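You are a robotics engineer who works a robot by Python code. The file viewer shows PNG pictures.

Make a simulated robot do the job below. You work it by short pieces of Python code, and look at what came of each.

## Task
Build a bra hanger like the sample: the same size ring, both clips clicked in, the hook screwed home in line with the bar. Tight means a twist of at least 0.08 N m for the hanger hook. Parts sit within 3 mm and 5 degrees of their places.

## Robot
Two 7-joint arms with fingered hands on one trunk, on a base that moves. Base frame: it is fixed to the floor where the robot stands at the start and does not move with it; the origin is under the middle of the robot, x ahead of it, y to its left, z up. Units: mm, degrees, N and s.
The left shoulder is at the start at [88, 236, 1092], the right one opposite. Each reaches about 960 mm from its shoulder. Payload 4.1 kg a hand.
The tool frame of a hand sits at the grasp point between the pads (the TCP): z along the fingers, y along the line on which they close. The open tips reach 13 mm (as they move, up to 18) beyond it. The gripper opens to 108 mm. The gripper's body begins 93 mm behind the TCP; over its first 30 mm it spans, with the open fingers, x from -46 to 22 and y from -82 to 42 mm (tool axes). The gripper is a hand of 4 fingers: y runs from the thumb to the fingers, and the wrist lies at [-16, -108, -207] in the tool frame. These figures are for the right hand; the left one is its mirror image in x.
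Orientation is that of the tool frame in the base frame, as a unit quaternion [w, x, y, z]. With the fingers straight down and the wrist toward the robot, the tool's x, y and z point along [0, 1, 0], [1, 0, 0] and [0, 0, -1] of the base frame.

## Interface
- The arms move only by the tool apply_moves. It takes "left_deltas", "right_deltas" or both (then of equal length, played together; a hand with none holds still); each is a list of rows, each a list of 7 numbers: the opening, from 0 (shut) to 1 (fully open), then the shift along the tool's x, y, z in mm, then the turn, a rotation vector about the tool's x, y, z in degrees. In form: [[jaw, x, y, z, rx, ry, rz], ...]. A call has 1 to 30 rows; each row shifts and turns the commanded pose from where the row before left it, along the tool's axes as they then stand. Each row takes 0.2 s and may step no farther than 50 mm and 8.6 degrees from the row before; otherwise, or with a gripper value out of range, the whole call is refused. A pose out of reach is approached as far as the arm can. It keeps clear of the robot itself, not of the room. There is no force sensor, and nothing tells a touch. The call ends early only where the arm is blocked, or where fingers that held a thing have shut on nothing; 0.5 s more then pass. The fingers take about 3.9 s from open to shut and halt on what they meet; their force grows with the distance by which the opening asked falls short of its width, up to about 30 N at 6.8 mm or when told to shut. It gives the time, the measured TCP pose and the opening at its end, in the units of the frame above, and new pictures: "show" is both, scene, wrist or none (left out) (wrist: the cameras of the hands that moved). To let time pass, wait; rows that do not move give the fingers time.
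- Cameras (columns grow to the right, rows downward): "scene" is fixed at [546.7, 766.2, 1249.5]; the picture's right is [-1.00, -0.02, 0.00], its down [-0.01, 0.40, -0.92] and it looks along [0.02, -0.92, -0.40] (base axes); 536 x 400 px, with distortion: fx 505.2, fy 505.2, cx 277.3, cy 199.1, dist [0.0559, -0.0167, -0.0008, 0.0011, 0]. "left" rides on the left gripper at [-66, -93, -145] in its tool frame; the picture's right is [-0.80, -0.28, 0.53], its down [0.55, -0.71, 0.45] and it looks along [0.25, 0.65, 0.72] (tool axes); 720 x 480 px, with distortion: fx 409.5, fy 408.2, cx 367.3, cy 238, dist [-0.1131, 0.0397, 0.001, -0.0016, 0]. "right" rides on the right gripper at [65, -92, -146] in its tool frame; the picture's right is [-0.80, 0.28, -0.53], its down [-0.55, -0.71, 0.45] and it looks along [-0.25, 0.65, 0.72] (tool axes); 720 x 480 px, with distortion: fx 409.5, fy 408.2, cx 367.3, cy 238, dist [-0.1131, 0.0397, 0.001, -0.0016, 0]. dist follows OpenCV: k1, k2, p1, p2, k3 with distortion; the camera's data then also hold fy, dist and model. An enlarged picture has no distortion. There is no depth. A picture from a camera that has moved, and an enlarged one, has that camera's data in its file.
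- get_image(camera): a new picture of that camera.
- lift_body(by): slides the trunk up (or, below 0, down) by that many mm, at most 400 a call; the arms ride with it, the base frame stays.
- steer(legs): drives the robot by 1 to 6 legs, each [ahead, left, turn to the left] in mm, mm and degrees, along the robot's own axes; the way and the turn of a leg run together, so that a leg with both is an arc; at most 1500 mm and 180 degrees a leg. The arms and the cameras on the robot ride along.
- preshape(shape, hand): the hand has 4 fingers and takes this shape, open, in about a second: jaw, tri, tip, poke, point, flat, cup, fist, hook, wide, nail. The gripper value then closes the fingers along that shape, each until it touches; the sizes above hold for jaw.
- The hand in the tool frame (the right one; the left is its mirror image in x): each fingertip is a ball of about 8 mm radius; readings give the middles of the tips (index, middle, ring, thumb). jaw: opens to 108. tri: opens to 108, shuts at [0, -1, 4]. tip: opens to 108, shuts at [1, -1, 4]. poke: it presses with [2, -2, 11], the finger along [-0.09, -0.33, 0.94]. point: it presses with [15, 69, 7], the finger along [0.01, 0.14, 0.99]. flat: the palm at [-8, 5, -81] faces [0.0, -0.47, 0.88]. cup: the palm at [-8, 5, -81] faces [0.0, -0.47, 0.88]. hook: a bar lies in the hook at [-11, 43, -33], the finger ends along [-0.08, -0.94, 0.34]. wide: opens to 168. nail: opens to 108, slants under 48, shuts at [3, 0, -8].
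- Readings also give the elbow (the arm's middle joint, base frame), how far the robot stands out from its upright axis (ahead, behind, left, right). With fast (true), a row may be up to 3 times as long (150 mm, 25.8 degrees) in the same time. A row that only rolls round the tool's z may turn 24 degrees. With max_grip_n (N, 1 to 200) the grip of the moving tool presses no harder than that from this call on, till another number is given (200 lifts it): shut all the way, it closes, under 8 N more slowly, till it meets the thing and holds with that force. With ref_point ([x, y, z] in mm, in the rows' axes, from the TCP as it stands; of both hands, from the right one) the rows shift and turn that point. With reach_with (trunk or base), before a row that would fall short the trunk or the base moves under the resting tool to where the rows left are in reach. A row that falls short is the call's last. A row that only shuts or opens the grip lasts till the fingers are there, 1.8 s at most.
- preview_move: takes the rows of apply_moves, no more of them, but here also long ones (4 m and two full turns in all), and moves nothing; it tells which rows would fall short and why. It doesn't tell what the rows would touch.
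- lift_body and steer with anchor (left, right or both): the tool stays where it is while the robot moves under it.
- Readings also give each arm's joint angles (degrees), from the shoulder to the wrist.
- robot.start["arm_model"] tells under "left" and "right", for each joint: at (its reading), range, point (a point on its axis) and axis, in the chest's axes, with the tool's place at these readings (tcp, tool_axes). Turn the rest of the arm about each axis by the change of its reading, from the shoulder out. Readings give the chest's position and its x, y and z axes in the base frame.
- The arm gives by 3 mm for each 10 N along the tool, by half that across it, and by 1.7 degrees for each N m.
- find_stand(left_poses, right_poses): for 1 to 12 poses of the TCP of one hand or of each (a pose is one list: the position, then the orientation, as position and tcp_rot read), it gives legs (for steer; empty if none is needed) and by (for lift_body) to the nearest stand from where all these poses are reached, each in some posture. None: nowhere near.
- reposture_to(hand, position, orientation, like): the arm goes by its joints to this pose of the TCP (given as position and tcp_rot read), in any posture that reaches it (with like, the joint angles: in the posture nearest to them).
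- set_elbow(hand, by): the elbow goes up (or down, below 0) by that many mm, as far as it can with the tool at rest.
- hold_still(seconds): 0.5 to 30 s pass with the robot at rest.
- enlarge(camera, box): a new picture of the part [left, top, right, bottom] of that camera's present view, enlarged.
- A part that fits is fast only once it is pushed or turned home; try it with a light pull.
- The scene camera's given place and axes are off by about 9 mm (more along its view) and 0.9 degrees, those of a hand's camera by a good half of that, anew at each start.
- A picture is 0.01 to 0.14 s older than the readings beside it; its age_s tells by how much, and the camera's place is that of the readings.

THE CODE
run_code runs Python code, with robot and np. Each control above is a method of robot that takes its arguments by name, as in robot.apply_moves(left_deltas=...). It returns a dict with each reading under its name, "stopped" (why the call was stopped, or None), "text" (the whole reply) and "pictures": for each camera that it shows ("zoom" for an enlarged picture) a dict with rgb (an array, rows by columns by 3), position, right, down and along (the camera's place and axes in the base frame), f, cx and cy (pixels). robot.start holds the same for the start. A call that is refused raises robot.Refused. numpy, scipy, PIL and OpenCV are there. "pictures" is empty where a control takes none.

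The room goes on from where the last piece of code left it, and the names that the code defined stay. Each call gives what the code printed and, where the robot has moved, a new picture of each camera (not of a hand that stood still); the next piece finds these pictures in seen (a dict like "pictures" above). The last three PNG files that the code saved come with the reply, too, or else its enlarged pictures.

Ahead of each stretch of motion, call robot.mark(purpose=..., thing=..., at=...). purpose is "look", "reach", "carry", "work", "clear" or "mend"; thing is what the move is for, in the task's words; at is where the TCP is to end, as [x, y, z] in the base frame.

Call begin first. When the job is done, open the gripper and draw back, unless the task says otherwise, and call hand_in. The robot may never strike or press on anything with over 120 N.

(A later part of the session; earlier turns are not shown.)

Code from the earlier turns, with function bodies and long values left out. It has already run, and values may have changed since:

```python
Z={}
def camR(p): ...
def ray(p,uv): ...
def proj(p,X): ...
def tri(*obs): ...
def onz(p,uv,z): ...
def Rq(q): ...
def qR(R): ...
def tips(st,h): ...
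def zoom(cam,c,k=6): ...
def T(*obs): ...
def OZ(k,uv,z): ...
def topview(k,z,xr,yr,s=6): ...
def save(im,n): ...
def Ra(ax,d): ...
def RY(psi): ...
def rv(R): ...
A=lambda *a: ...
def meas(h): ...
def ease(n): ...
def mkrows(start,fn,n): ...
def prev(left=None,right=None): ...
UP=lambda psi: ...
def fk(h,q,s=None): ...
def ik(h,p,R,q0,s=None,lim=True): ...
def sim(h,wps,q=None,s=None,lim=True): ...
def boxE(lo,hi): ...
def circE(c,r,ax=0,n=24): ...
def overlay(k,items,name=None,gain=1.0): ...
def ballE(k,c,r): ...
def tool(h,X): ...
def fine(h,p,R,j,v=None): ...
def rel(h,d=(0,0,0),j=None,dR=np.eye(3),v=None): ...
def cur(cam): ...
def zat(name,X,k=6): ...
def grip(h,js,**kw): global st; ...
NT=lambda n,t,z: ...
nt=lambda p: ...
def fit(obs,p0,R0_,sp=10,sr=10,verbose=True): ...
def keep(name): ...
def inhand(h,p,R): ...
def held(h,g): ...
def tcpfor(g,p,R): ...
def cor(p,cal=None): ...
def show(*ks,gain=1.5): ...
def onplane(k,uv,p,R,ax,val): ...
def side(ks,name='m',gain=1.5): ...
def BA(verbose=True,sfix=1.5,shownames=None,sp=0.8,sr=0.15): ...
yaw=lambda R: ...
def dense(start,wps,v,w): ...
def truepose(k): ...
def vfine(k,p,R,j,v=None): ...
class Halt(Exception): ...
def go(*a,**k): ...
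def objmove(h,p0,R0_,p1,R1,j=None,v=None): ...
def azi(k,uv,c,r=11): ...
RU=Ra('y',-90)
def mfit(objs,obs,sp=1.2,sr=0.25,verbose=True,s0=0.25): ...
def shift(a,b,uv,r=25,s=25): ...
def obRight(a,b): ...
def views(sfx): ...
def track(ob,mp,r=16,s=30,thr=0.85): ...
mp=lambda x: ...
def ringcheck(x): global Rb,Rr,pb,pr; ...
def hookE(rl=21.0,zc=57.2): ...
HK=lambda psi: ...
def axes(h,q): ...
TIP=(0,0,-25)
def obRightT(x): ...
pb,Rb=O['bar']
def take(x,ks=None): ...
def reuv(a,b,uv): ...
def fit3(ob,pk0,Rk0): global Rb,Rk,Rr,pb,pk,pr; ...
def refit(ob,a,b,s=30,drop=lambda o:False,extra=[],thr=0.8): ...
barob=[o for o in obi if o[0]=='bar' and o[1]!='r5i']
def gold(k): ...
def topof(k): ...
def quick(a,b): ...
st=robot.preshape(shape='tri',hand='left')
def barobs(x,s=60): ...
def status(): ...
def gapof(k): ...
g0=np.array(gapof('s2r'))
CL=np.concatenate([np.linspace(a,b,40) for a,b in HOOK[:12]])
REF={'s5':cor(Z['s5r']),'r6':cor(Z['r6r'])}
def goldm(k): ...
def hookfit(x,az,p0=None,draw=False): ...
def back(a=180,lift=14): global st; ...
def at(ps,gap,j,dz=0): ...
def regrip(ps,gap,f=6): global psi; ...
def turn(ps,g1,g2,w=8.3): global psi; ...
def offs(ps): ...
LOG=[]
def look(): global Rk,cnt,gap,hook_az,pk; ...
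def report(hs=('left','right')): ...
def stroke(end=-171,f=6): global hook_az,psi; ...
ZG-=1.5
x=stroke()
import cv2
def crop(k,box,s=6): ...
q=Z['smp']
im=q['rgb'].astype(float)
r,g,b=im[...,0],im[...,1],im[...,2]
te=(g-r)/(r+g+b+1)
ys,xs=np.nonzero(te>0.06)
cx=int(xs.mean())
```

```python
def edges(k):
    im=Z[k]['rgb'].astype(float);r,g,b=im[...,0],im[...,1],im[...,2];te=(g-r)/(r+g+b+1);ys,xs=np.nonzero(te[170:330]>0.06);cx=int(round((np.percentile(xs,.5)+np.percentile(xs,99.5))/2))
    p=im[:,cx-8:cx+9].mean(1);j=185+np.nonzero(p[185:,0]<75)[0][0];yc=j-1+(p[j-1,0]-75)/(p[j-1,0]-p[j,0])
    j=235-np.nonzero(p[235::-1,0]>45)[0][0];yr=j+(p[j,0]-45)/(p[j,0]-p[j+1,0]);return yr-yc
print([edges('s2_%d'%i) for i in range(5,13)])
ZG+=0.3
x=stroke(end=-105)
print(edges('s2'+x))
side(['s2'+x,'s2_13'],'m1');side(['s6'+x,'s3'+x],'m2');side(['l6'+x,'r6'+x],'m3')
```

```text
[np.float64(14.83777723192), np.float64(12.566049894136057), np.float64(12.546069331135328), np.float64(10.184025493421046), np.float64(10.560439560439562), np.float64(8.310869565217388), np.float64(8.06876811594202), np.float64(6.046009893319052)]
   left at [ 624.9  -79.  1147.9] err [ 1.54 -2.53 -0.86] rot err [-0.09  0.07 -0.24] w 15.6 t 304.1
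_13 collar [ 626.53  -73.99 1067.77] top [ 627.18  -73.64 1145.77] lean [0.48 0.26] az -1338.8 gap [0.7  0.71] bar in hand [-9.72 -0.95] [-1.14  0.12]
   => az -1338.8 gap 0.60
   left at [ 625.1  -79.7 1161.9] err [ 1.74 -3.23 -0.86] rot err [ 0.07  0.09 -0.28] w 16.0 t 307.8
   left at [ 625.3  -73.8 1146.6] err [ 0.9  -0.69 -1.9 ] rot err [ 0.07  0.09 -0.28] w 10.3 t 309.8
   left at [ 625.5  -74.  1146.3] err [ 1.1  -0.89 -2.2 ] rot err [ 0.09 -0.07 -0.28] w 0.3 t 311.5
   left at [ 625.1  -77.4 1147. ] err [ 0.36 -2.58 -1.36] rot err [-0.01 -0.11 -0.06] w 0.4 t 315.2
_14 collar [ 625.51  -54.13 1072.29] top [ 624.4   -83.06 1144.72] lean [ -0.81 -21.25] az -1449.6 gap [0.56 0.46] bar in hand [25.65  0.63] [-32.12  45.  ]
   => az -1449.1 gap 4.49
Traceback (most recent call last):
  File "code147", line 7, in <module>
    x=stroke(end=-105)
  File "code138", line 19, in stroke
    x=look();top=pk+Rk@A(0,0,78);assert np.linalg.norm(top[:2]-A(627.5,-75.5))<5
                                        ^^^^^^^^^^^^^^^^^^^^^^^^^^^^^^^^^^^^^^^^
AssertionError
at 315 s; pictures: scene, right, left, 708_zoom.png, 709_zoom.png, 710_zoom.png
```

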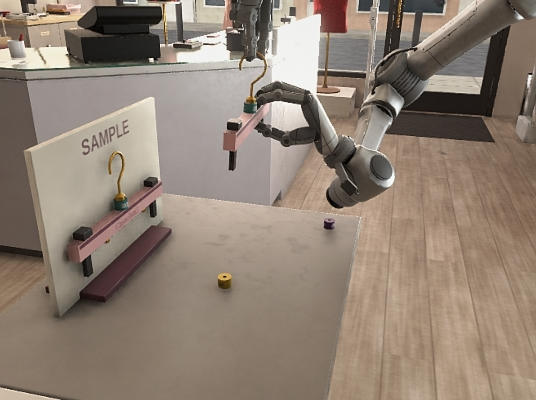

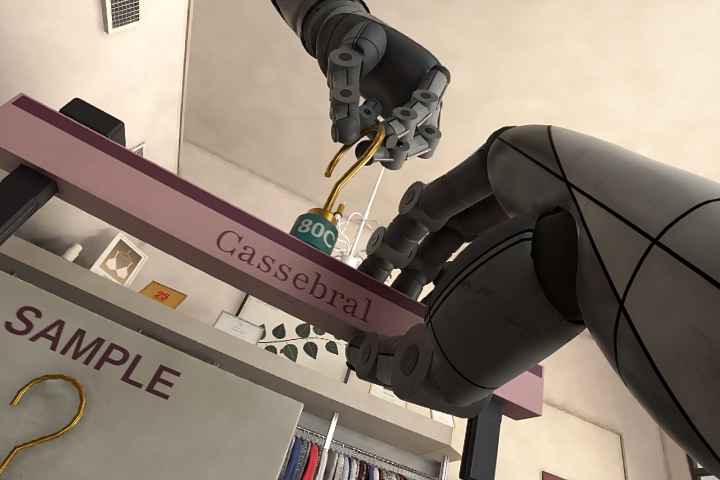

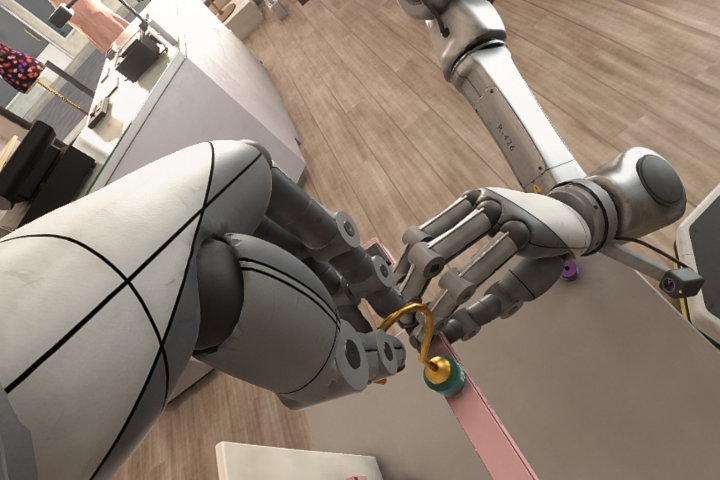

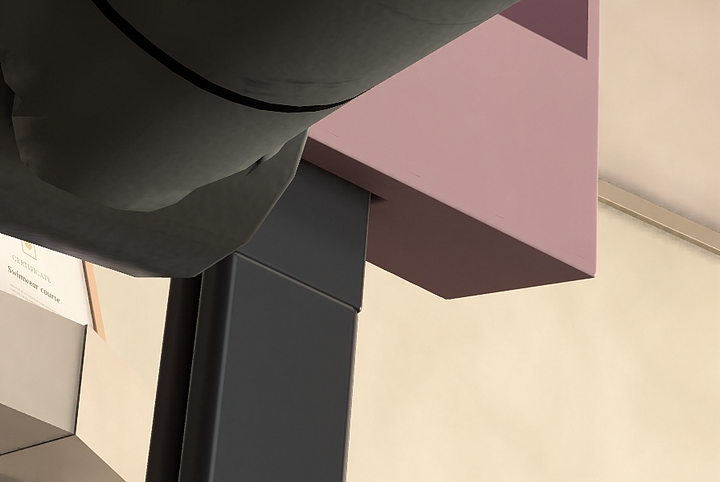

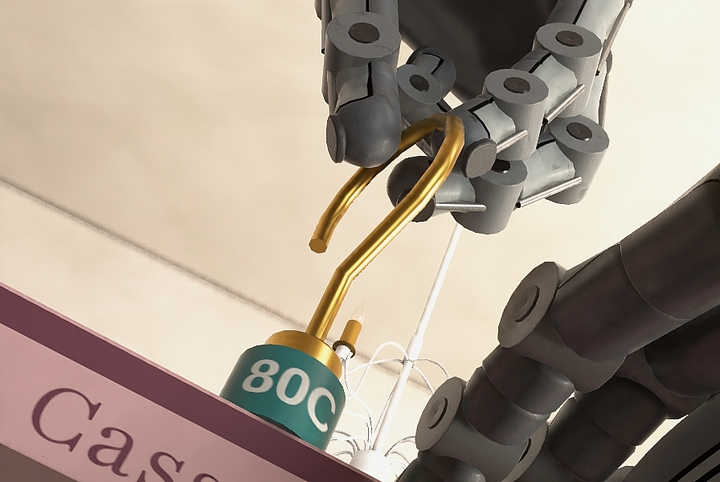

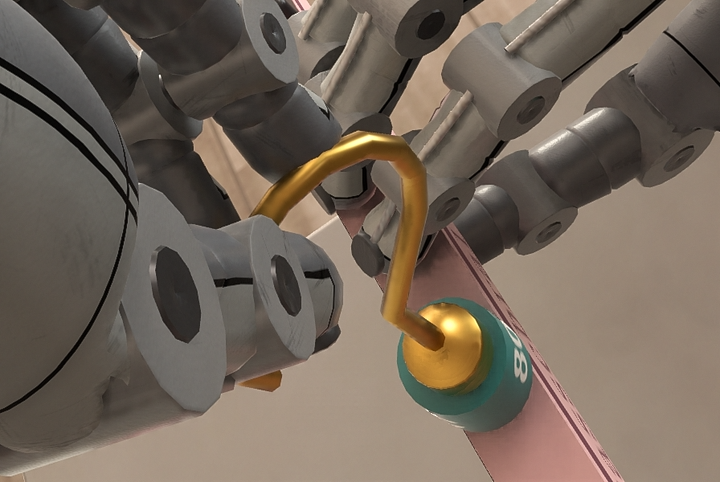

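```python
x='_14';gap=0.5
print(REF.keys(),edges('s2'+x))
side(['s2'+x,'s2_13'],'m1');side(['s6'+x,'s3'+x],'m2');side(['s5'+x,'r2'+x],'m3')
print(st['text'])
print(barob)
```

```text
dict_keys(['s5', 'r6']) 5.245028648466473
time_s: 315.2
left_position: [625.1, -77.4, 1147.0]
left_tcp_rot: [0.0, 0.991, -0.131, 0.001]
left_width: 0.4
left_shape: tri
left_fingertips: [[-10.0, 10.1, 4.7], [9.7, 4.5, 3.0], [27.0, -5.3, -71.4], [-0.6, -12.0, 4.4]]
left_joint angles: [97.6, 35.2, -79.7, 85.4, 126.6, -57.8, -43.4]
left_elbow: [460.9, 300.3, 1396.2]
right_position: [620.7, -116.0, 1036.3]
right_tcp_rot: [0.491, 0.51, 0.488, 0.511]
right_width: 25.2
right_shape: jaw
right_fingertips: [[10.4, 19.2, 3.3], [-10.4, 20.4, 2.9], [-26.3, 20.7, -0.2], [-0.8, -17.2, 1.1]]
right_joint angles: [39.0, 37.3, -82.8, 89.6, -83.0, -92.8, 125.5]
right_elbow: [317.7, -418.6, 1053.1]
left joints allow a turn about the tool's z of: [70.0, -40.0]
trunk travel left (down, up): [-800.0, 140.0]
robot x, y, heading: [-5.8, 0.4, -0.3]
stands out: [722.0, 289.0, 369.0, 494.0]
chest position: [5.8, -1.2, 1293.2]
chest axes: [[1.0, 0.0001, -0.0046], [-0.0001, 1.0, 0.0008], [0.0046, -0.0008, 1.0]]
[('bar', 'r2i', (np.float64(99.11238443851562), np.float64(20.19464150071167)), (0, 134.7, 9)), ('bar', 'r2i', (np.float64(249.71237219870204), np.float64(453.01267502643157)), (-26, 100.3, -4.6)), ('bar', 'r3i', (np.float64(513.1580948680634), np.float64(302.99447707831746)), (-26, -134.7, 9)), ('bar', 'r3i', (np.float64(356.6419169015719), np.float64(325.19727433472895)), (-26, -134.7, -9)), ('bar', 'r3i', (np.float64(501.90323607629364), np.float64(20.768246907739695)), (0, -134.7, 9)), ('bar', 'l2i', (np.float64(578.8264716118579), np.float64(139.21218040585518)), (0, -134.7, -9)), ('bar', 'l2i', (np.float64(627.6236089468003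), np.float64(300.0468045137818)), (0, -134.7, 9)), ('bar', 's3i', (np.float64(203.4931947290894), np.float64(182.52355176210472)), (0, 134.7, -9)), ('bar', 's3i', (np.float64(279.27001908421414), np.float64(187.23365767300123)), (0, 134.7, 9)), ('bar', 's3i', (np.float64(205.35370680689772), np.float64(288.5229118764402)), (-26, 134.7, -9)), ('bar', 's3i', (np.float64(279.13098323345093), np.float64(290.84575720131335)), (-26, 134.7, 9))]
at 315 s; pictures: m1.png, m2.png, m3.png
```

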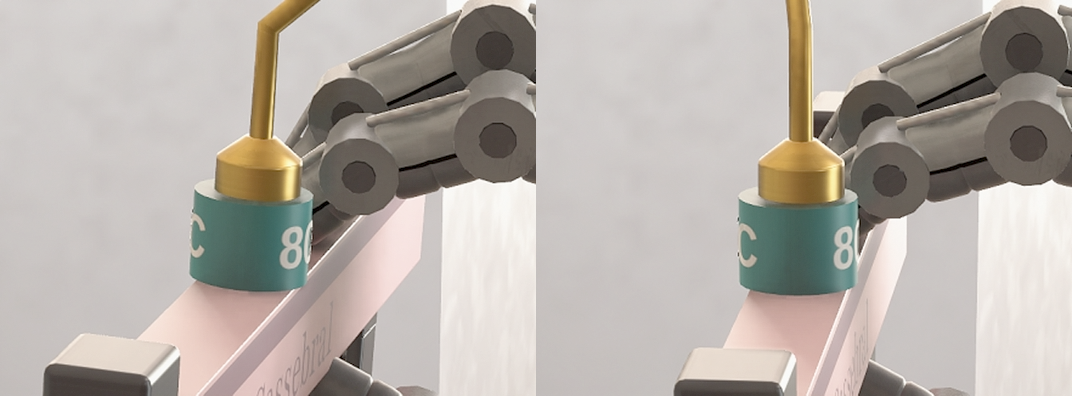

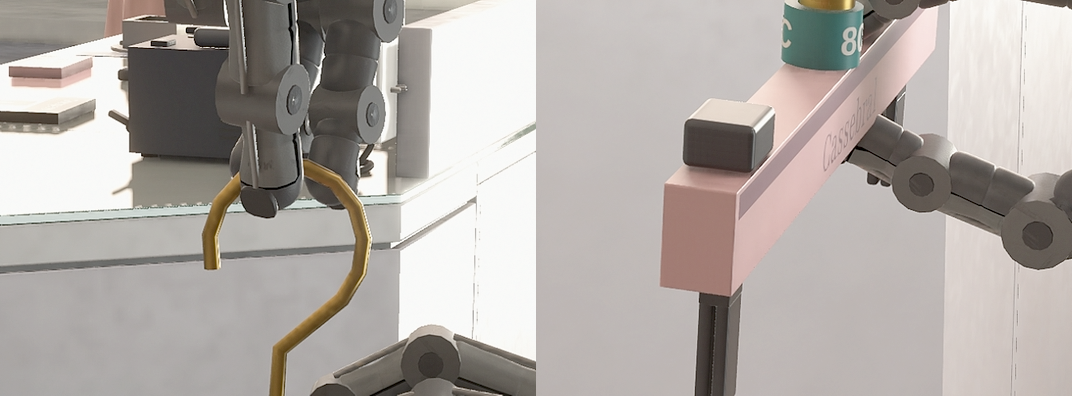

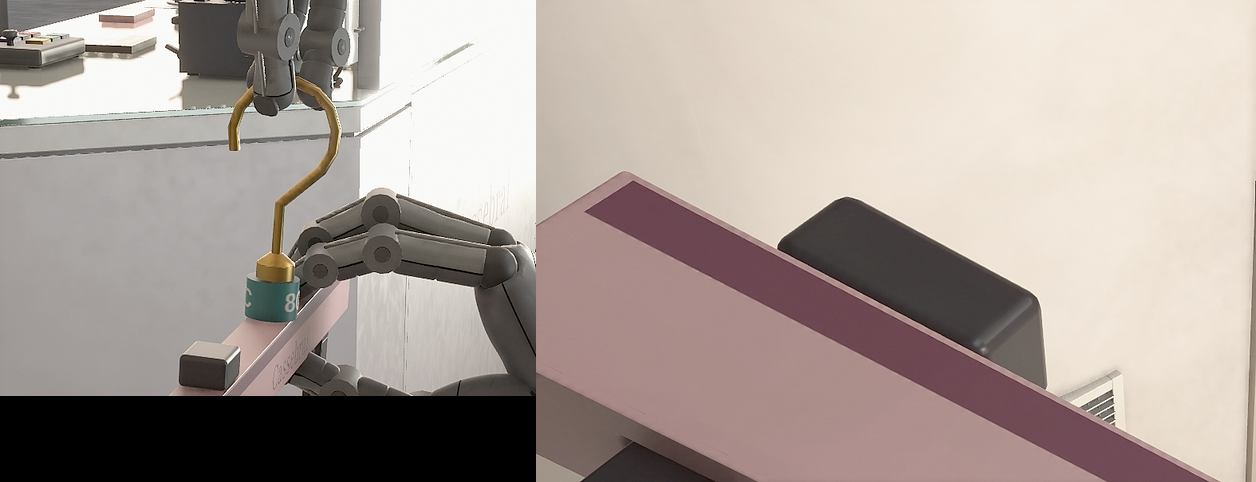

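```python
P0=A(627.3,-74.3,1068)
for az in (10,25,40):
    p_,R_=hookfit(x,az,P0)
ob=[('bar','r2'+x,(625-536,171),(0,134.7,9)),('bar','r3'+x,(595,276),(-26,-134.7,9)),('bar','r3'+x,(446,299),(-26,-134.7,-9)),
('bar','s3'+x,(663-536,182),(0,134.7,-9)),('bar','s3'+x,(738-536,192),(0,134.7,9)),('bar','s3'+x,(660-536,287),(-26,134.7,-9)),('bar','s3'+x,(732-536,295),(-26,134.7,9))]
O=mfit({'bar':(pb,Rb,10,10)},ob);print(np.degrees(np.arctan2(O['bar'][1][1,1],O['bar'][1][0,1])),O['bar'][1][:,0]*57.3)
for xx in('_13','_12','_9','_7'):
    O_=mfit({'bar':(pb,Rb,10,10)},barobs(xx),verbose=False);print(xx,O_['bar'][0],np.degrees(np.arctan2(O_['bar'][1][1,1],O_['bar'][1][0,1])),O_['bar'][1][:,0]*57.3)
print(CL[::8])
```

```text
_14 collar [ 627.16  -73.31 1068.53] top [ 623.47  -73.9  1146.44] lean [-2.71 -0.43] az 13.0 gap [0.56 0.46] bar in hand [25.65  0.63] [-32.12  45.  ]
_14 collar [ 627.16  -73.31 1068.53] top [ 623.47  -73.9  1146.44] lean [-2.71 -0.43] az 13.0 gap [0.56 0.46] bar in hand [25.65  0.63] [-32.12  45.  ]
_14 collar [ 627.16  -73.31 1068.53] top [ 623.47  -73.9  1146.44] lean [-2.7  -0.43] az 13.0 gap [0.56 0.46] bar in hand [25.65  0.63] [-32.12  45.  ]
bar p [ 629.57  -74.84 1052.2 ] rot [-0.11 -3.19 -6.96] z axis [-0.99  0.12 -0.06] sd [1.   1.61 0.88 0.33 0.43 0.43]
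right [-0.37  0.1  -0.22 -0.01 -0.07 -0.  ]
scene [ 0.02 -0.07  0.02  0.    0.    0.  ]
res [-0.01  0.    0.03 -0.01 -0.04  0.01  0.18  0.15 -0.22 -0.07 -0.01 -0.2   0.06  0.1 ]
83.04312454701899 [-3.17  0.3  57.21]
lost ('bar', 'r3i', (np.float64(501.90323607629364), np.float64(20.768246907739695))) 0.7076734
_13 [ 626.48  -75.44 1050.96] 89.463879554727 [ 0.67 -0.01 57.3 ]
_12 [ 626.27  -75.66 1051.72] 89.47765443770233 [ 0.35 -0.5  57.3 ]
_9 [ 626.85  -75.9  1051.29] 88.84617963922747 [ 0.39 -0.26 57.3 ]
_7 [ 626.61  -75.87 1051.41] 89.34319435500913 [ 0.64 -0.4  57.3 ]
[[  0.     0.    10.  ]
 [  0.     0.    13.96]
 [  0.     0.    17.92]
 [  0.     0.    21.88]
 [  0.     0.    25.84]
 [  0.     0.    29.3 ]
 [ -3.2    0.    32.14]
 [ -6.4    0.    34.98]
 [ -9.6    0.    37.82]
 [-12.8    0.    40.66]
 [-15.61   0.    43.15]
 [-16.51   0.    44.71]
 [-17.41   0.    46.28]
 [-18.31   0.    47.84]
 [-19.21   0.    49.41]
 [-19.99   0.    50.78]
 [-20.17   0.    52.58]
 [-20.35   0.    54.37]
 [-20.53   0.    56.17]
 [-20.71   0.    57.97]
 [-20.87   0.    59.54]
 [-20.3    0.    61.25]
 [-19.72   0.    62.97]
 [-19.15   0.    64.68]
 [-18.58   0.    66.39]
 [-18.08   0.    67.89]
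 [-16.85   0.    69.22]
 [-15.63   0.    70.54]
 [-14.4    0.    71.87]
 [-13.18   0.    73.2 ]
 [-12.11   0.    74.36]
 [-10.44   0.    75.07]
 [ -8.78   0.    75.78]
 [ -7.12   0.    76.49]
 [ -5.46   0.    77.19]
 [ -4.01   0.    77.81]
 [ -2.2    0.    77.78]
 [ -0.4    0.    77.74]
 [  1.41   0.    77.71]
 [  3.22   0.    77.68]
 [  4.8    0.    77.65]
 [  6.43   0.    76.87]
 [  8.06   0.    76.1 ]
 [  9.69   0.    75.33]
 [ 11.33   0.    74.56]
 [ 12.75   0.    73.88]
 [ 13.93   0.    72.51]
 [ 15.1    0.    71.14]
 [ 16.27   0.    69.76]
 [ 17.45   0.    68.39]
 [ 18.47   0.    67.19]
 [ 18.98   0.    65.45]
 [ 19.49   0.    63.72]
 [ 19.99   0.    61.99]
 [ 20.5    0.    60.25]
 [ 20.94   0.    58.74]
 [ 20.7    0.    56.95]
 [ 20.45   0.    55.16]
 [ 20.2    0.    53.37]
 [ 19.95   0.    51.58]]
at 315 s; pictures: none, as the robot has not moved
```

```python
pk=A(627.16,-73.31,1068.53);hook_az=-1427.0;pb,Rb=O['bar'];ob14=ob;LOG.pop()
grip('left',[0.17]);x=look()
def barfit(x,ref=None,s=60):
    global pb,Rb
    ref=ref or ob14
    o=track(ref,{q[1]:q[1][:2]+x for q in ref},r=16,s=s,thr=0.75)
    O_=mfit({'bar':(pb,Rb,10,10)},o,verbose=False);pb,Rb=O_['bar'];baz=np.degrees(np.arctan2(Rb[1,1],Rb[0,1]))
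    print(x,len(o),'bar',pb,'az %.1f'%baz,'lean',Rb[:2,0]*57.3,'hook-bar %.1f'%(hook_az-baz),'mod %.1f'%((hook_az-baz+180)%360-180),'edges %.2f'%edges('s2'+x));return o
barfit(x)
side(['s2'+x,'s2_14'],'m1');side(['s6'+x,'s3'+x],'m2');side(['l6'+x,'r6'+x],'m3');print(st['right_fingertips'],st['right_width'])
```

```text
left at [ 624.9  -77.  1149.8] err [ 0.16 -2.18  1.44] rot err [ 0.11 -0.01 -0.17] w 16.0 t 316.9
_15 collar [ 627.35  -73.28 1067.46] top [ 626.2   -72.5  1145.45] lean [-0.84  0.57] az -1423.4 gap [0.65 0.6 ] bar in hand [38.64 -5.69] [ 37.72 -18.95]
   => az -1423.4 gap 0.46
lost ('bar', 's3_14', (202, 192)) 0.5885477
_15 6 bar [ 628.4   -76.22 1050.44] az 86.5 lean [-1.85  0.82] hook-bar -1509.9 mod -69.9 edges 5.45
[[10.4, 19.2, 3.3], [-10.4, 20.4, 2.9], [-26.3, 20.7, -0.2], [-0.8, -17.2, 1.1]] 25.1
at 317 s; pictures: scene, right, left, m1.png, m2.png, m3.png
```

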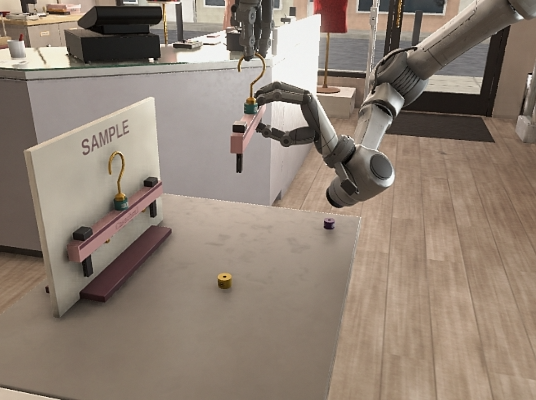

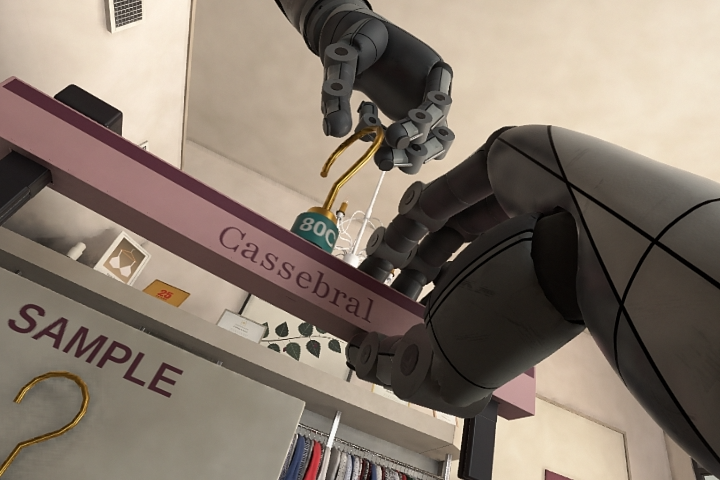

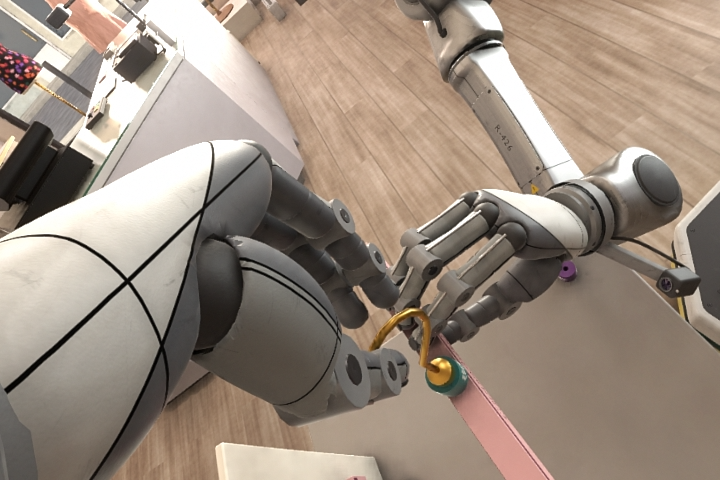

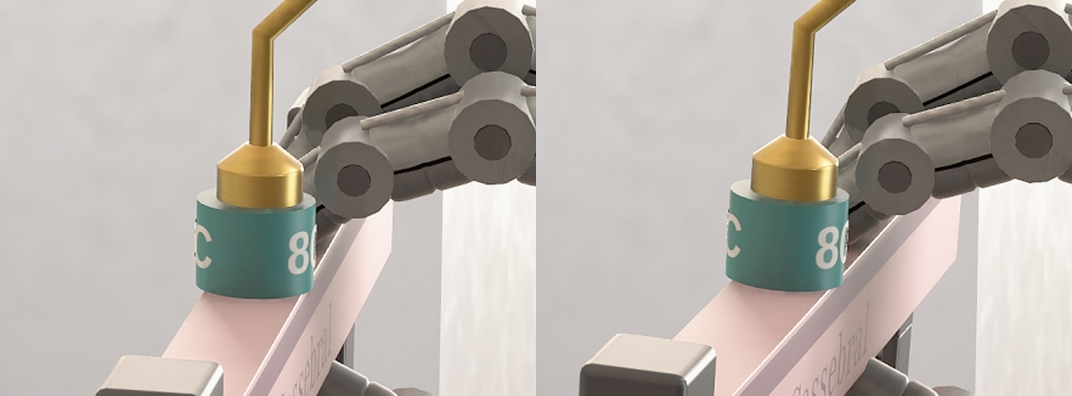

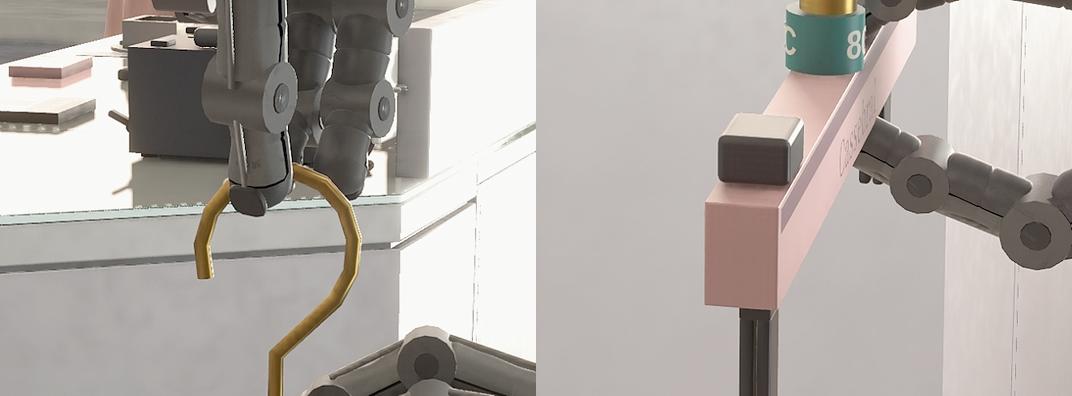

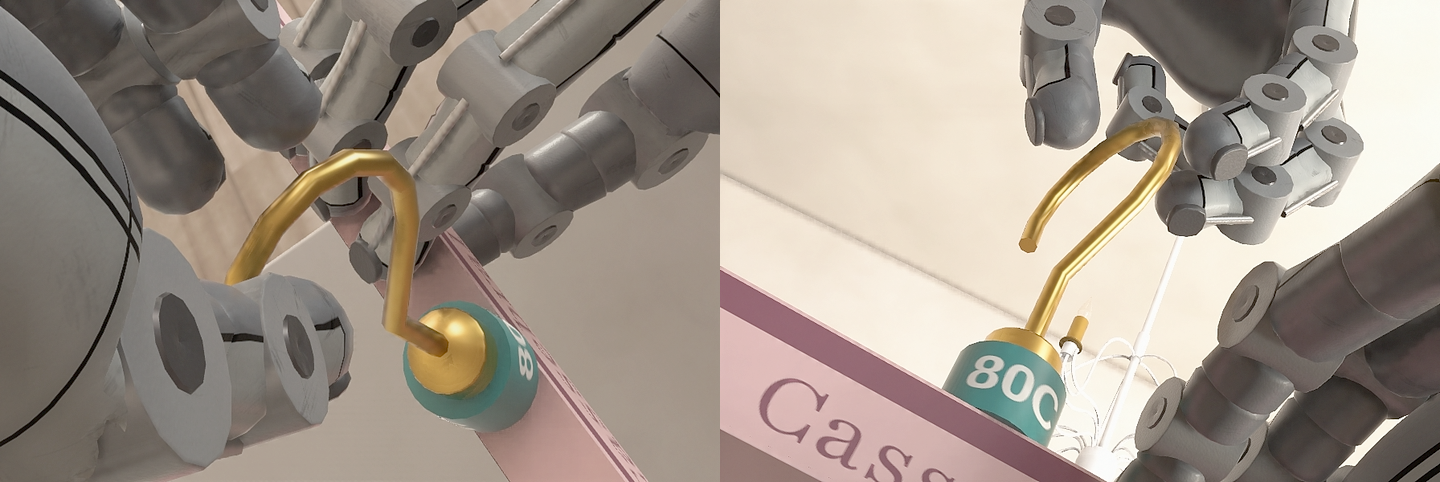

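```python
ob15=barfit(x)
robot.mark(purpose="work",thing="hook",at=[626,-75,1148])
gap=0.45;psi=-73.4
go(left=[at(psi,gap,0.115)],w=8.3);grip('left',[0.0],max_grip_n=14);print(st['left_fingertips'])
turn(-91,gap,gap,w=4);hook_az-=8
print(st['left_fingertips'],st['right_fingertips'])
x=look();barfit(x)
side(['s2'+x,'s2_15'],'m1');side(['s6'+x,'s3'+x],'m2');side(['l6'+x,'r6'+x],'m3')
```

```text
lost ('bar', 's3_14', (202, 192)) 0.5885477
_15 6 bar [ 628.4   -76.27 1050.43] az 86.5 lean [-1.85  0.83] hook-bar -1509.9 mod -69.9 edges 5.45
   left at [ 626.2  -76.1 1146.8] err [ 0.85 -2.05 -1.55] rot err [ 0.28 -0.31 -0.39] w 10.9 t 319.1
   left at [ 626.2  -76.  1146.9] err [ 0.85 -1.95 -1.45] rot err [ 0.16 -0.32 -0.16] w 0.0 t 320.0
[[-9.9, 5.5, 5.0], [8.9, 7.4, 3.7], [27.3, -7.0, -60.2], [-1.5, -10.4, 4.4]]
   left at [ 626.2  -76.1 1146.6] err [ 1.17 -1.63 -1.83] rot err [-0.23 -0.11 -0.03] w 0.0 t 321.9
[[-9.9, 7.9, 4.8], [9.7, 5.6, 2.6], [27.8, -4.0, -70.7], [-0.2, -9.6, 2.4]] [[8.3, 19.1, 3.6], [-9.5, 19.7, 2.8], [-26.2, 20.7, 0.6], [-0.8, -17.2, 1.1]]
_16 collar [ 629.4   -73.82 1068.14] top [ 627.56  -74.52 1146.12] lean [-1.36 -0.51] az -1426.6 gap [0.54 0.47] bar in hand [30.32 -7.05] [-23.99  45.  ]
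   => az -1426.6 gap 0.54
_16 7 bar [ 629.86  -74.38 1052.05] az 83.6 lean [-1.19  0.01] hook-bar -1510.2 mod -70.2 edges 5.07
at 322 s; pictures: scene, right, left, m1.png, m2.png, m3.png
```

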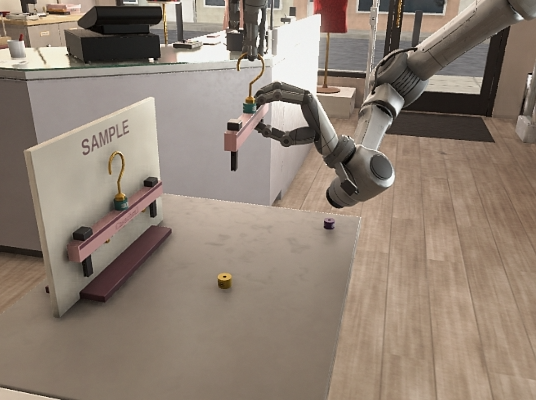

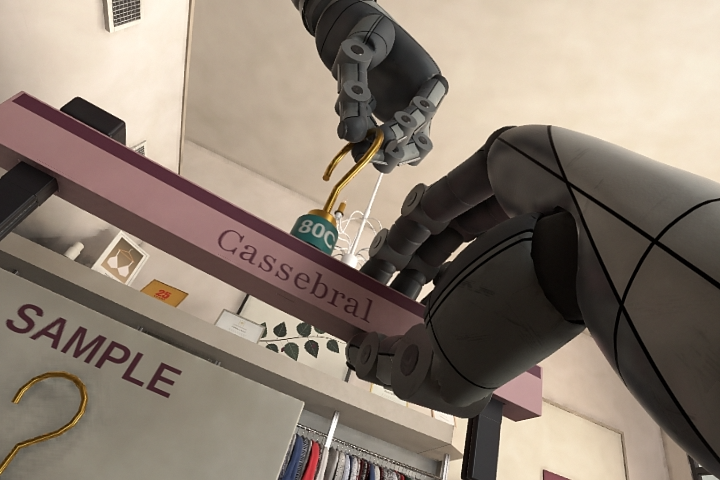

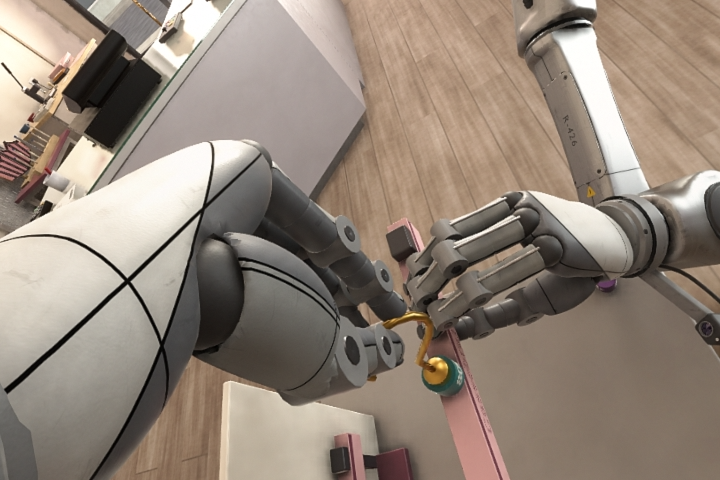

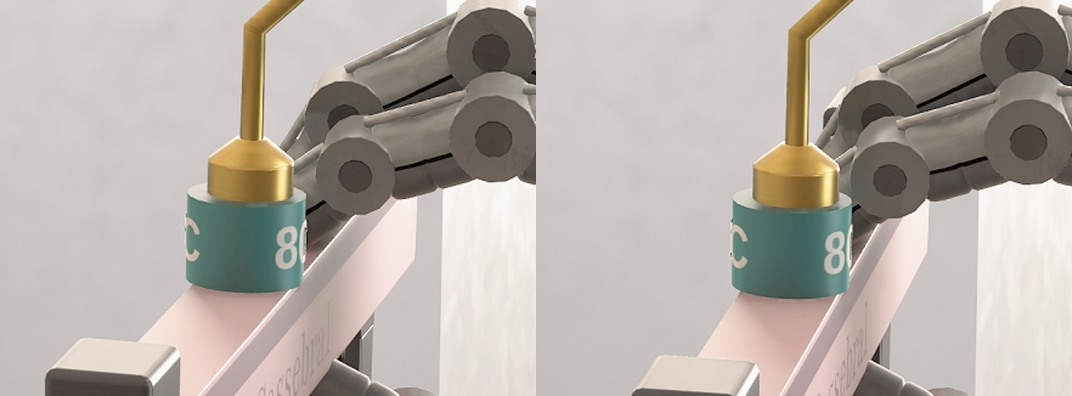

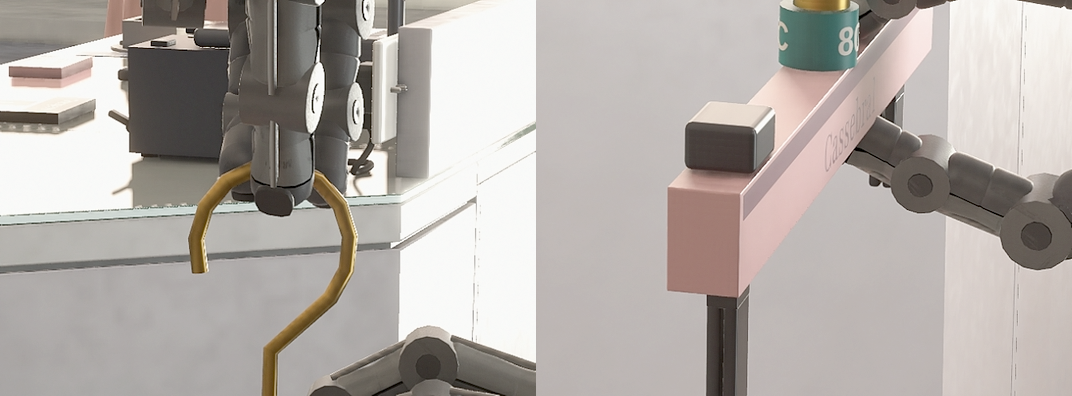

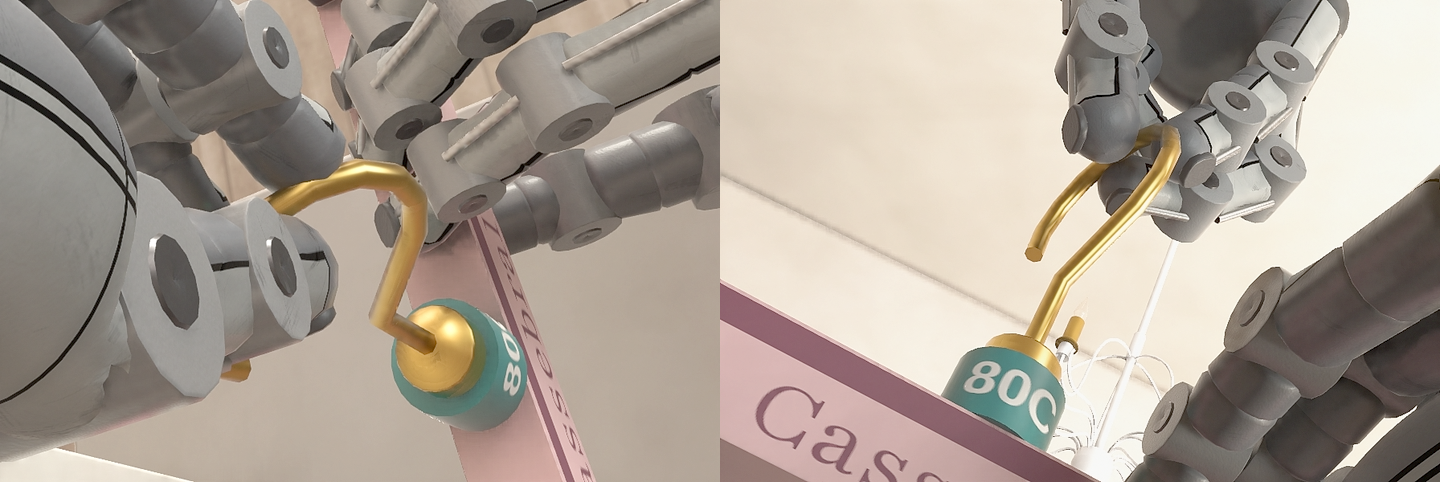

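```python
turn(-103,gap,gap,w=3);hook_az-=4
print(st['left_fingertips'],st['right_fingertips'])
x=look();barfit(x,s=80)
side(['s2'+x,'s2_16'],'m1');side(['s6'+x,'s3'+x],'m2');side(['l6'+x,'r6'+x],'m3')
```

```text
left at [ 624.8  -77.5 1148.4] err [ 0.02 -2.73 -0.19] rot err [0.03 0.23 0.26] w 0.0 t 323.4
[[-10.7, 5.3, 5.2], [9.4, 3.9, 3.3], [27.8, -4.0, -70.7], [-1.2, -8.0, 3.2]] [[8.1, 17.6, 3.8], [-9.5, 19.7, 2.8], [-26.2, 20.7, 0.6], [-0.8, -17.2, 1.1]]
_17 collar [ 631.55  -74.5  1067.06] top [ 629.44  -75.31 1145.03] lean [-1.55 -0.59] az -1430.0 gap [0.41 0.44] bar in hand [31.25 -9.07] [-25.79  45.  ]
   => az -1430.0 gap 0.48
lost ('bar', 's3_14', (196, 295)) 0.72074556
_17 6 bar [ 632.42  -76.19 1050.08] az 79.7 lean [-2.17 -0.04] hook-bar -1509.7 mod -69.7 edges 5.15
at 323 s; pictures: scene, left, m1.png, m2.png, m3.png
```

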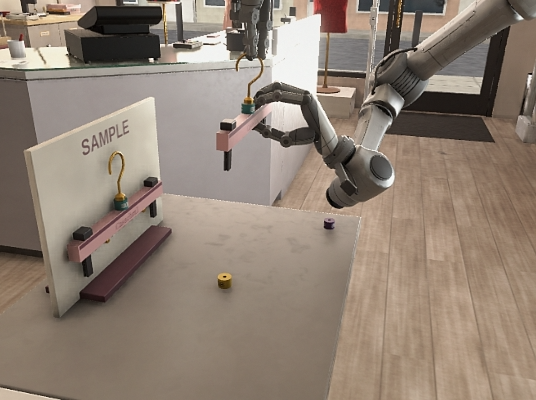

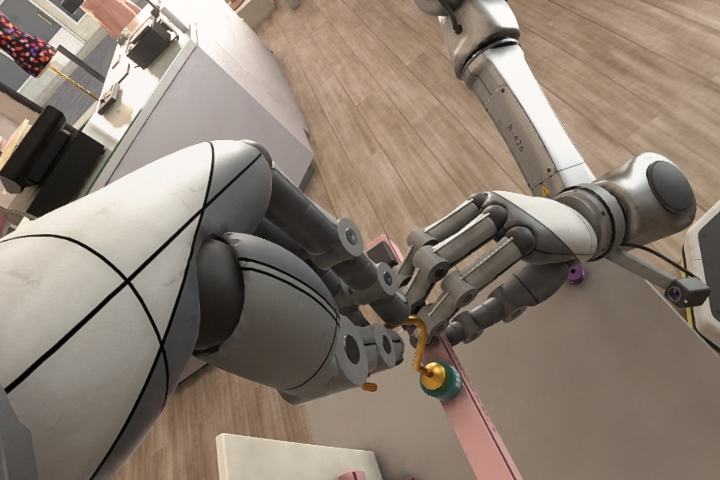

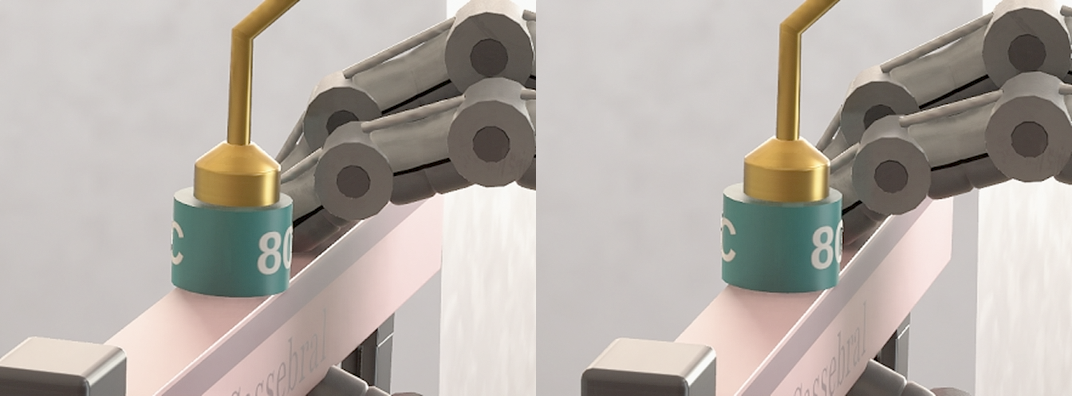

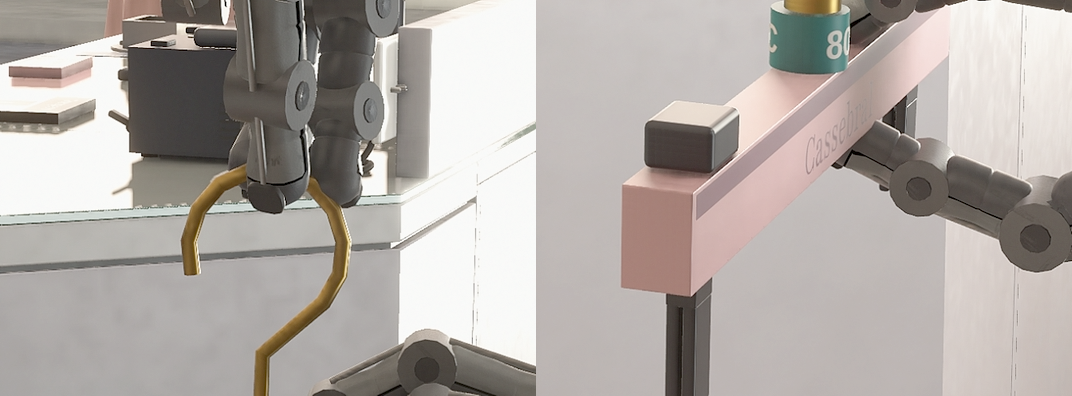

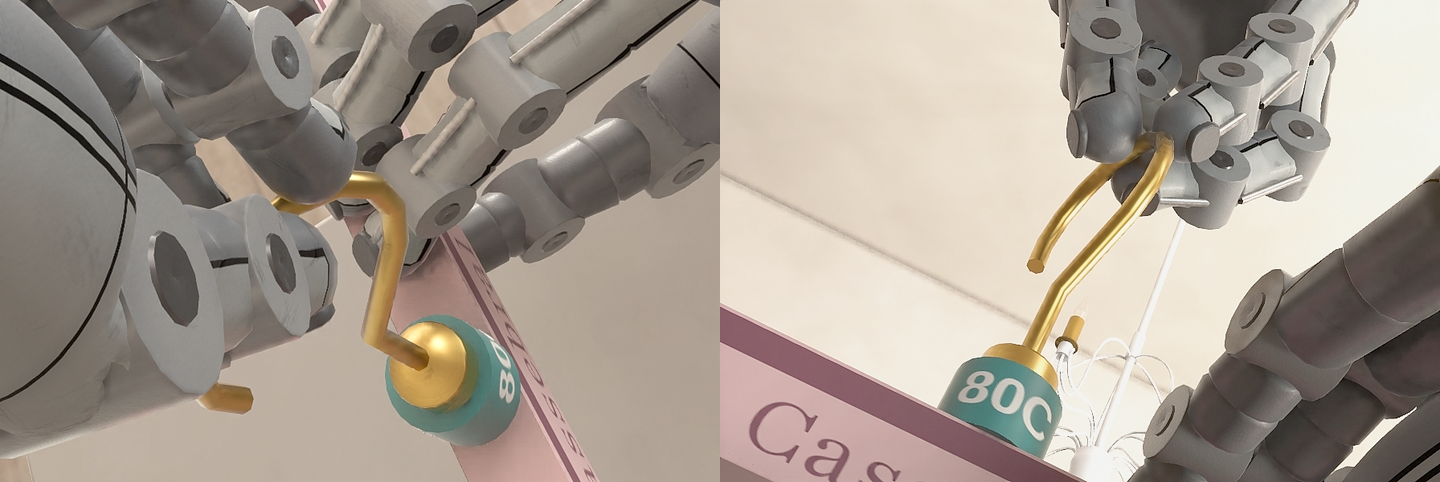

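```python
import linecache
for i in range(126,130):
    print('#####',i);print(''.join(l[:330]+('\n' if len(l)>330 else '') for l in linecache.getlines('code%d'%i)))
for xx,az in(('r',19),('t',19),('u',-81),('v',-81),('x',-75),('y',-255)):
    p_,R_=hookfit(xx,az,A(626.4,-74.4,1071));O_=mfit({'bar':(A(626.4,-75,1052),RU,10,10)},barobs(xx),verbose=False);b_=np.degrees(np.arctan2(O_['bar'][1][1,1],O_['bar'][1][0,1]));print('    bar',b_,'rel',yaw(R_)-b_)
for k in('s2p','s2q','s2r'):
    try:print(k,np.array(gapof(k))-g0+4.0)
    except Exception as e:print(k,e)
side(['s2p','s2q','s2r'],'m1');side(['s1p','s1q'],'m2')
```

```text
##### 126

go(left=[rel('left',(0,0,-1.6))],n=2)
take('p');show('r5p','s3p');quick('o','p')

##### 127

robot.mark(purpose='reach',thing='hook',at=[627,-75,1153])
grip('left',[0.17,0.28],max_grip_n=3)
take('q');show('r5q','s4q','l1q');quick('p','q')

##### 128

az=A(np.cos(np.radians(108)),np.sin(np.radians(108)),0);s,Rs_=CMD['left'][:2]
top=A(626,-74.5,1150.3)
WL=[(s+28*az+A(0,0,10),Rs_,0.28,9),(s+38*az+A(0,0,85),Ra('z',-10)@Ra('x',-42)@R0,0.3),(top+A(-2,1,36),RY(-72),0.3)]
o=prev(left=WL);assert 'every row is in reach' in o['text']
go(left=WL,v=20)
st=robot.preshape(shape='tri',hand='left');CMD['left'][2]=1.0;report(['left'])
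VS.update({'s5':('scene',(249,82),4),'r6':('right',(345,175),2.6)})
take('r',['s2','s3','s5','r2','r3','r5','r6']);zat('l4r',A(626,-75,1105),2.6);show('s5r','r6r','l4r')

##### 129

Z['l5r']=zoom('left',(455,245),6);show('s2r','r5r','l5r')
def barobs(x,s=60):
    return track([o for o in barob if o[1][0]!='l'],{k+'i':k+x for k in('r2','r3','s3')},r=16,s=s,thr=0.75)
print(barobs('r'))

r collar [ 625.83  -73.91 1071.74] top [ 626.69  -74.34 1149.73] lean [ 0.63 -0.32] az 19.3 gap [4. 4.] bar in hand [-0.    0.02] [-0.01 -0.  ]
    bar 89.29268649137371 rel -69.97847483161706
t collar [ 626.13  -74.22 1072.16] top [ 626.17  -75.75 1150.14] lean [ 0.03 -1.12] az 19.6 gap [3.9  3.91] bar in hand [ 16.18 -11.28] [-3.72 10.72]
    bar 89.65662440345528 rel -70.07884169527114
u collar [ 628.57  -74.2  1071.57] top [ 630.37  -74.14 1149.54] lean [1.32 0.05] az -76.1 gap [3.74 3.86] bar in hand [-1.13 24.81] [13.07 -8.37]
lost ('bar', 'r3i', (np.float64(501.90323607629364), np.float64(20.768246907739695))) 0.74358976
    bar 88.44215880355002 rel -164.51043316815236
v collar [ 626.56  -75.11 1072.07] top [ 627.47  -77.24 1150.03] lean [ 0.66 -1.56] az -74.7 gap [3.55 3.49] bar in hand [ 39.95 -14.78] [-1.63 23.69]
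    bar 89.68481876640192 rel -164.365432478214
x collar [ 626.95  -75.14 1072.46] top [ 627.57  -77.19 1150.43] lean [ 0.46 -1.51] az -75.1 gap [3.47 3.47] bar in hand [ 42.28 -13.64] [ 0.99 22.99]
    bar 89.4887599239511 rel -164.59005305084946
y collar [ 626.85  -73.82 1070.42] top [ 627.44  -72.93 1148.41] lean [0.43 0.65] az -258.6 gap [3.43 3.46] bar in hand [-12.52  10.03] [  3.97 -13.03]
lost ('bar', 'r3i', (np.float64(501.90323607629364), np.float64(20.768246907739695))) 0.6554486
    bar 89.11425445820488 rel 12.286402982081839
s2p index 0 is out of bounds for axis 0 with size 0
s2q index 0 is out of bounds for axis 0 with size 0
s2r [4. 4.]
at 323 s; pictures: m1.png, m2.png
```

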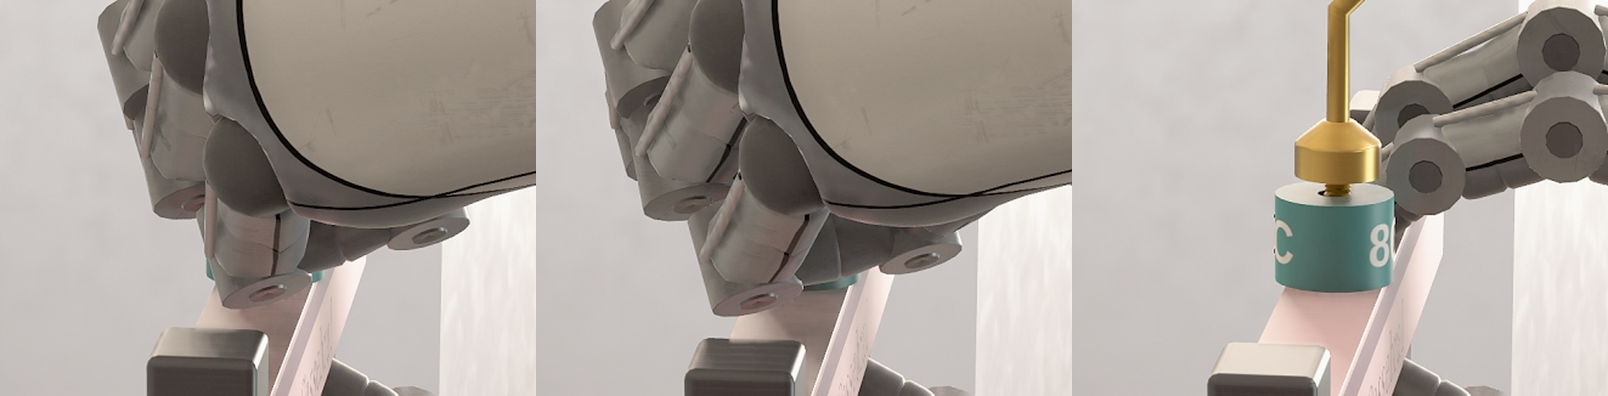

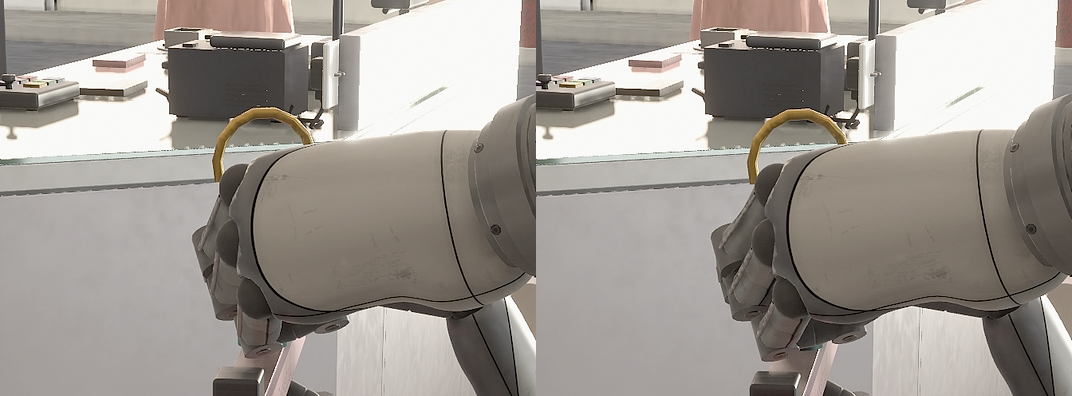

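```python
robot.mark(purpose="mend",thing="hook",at=[626,-75,1148])
grip('left',[0.17]);x=look();barfit(x,s=80);print(TIP,st['right_fingertips'])
side(['s6'+x,'s3'+x],'m2');side(['l6'+x,'r6'+x],'m3')
Z['rg']=zoom('right',(400,320),3);show('rg')
```

```text
left at [ 625.6  -77.9 1147.2] err [ 0.82 -3.13 -1.39] rot err [0.25 0.2  0.03] w 19.4 t 325.1
_18 collar [ 628.8   -74.27 1068.11] top [ 628.43  -74.98 1146.11] lean [-0.27 -0.52] az -1425.2 gap [0.45 0.44] bar in hand [39.34 -5.07] [45.   -1.15]
   => az -1425.2 gap 0.49
_18 7 bar [ 629.1   -74.   1051.34] az 84.5 lean [-0.87 -0.35] hook-bar -1509.7 mod -69.7 edges 4.96
(0, 0, -25) [[8.6, 19.4, 4.0], [-9.5, 19.7, 2.8], [-26.2, 20.7, 0.6], [-0.8, -17.2, 1.1]]
at 325 s; pictures: scene, left, m2.png, m3.png, o_rg.png
```

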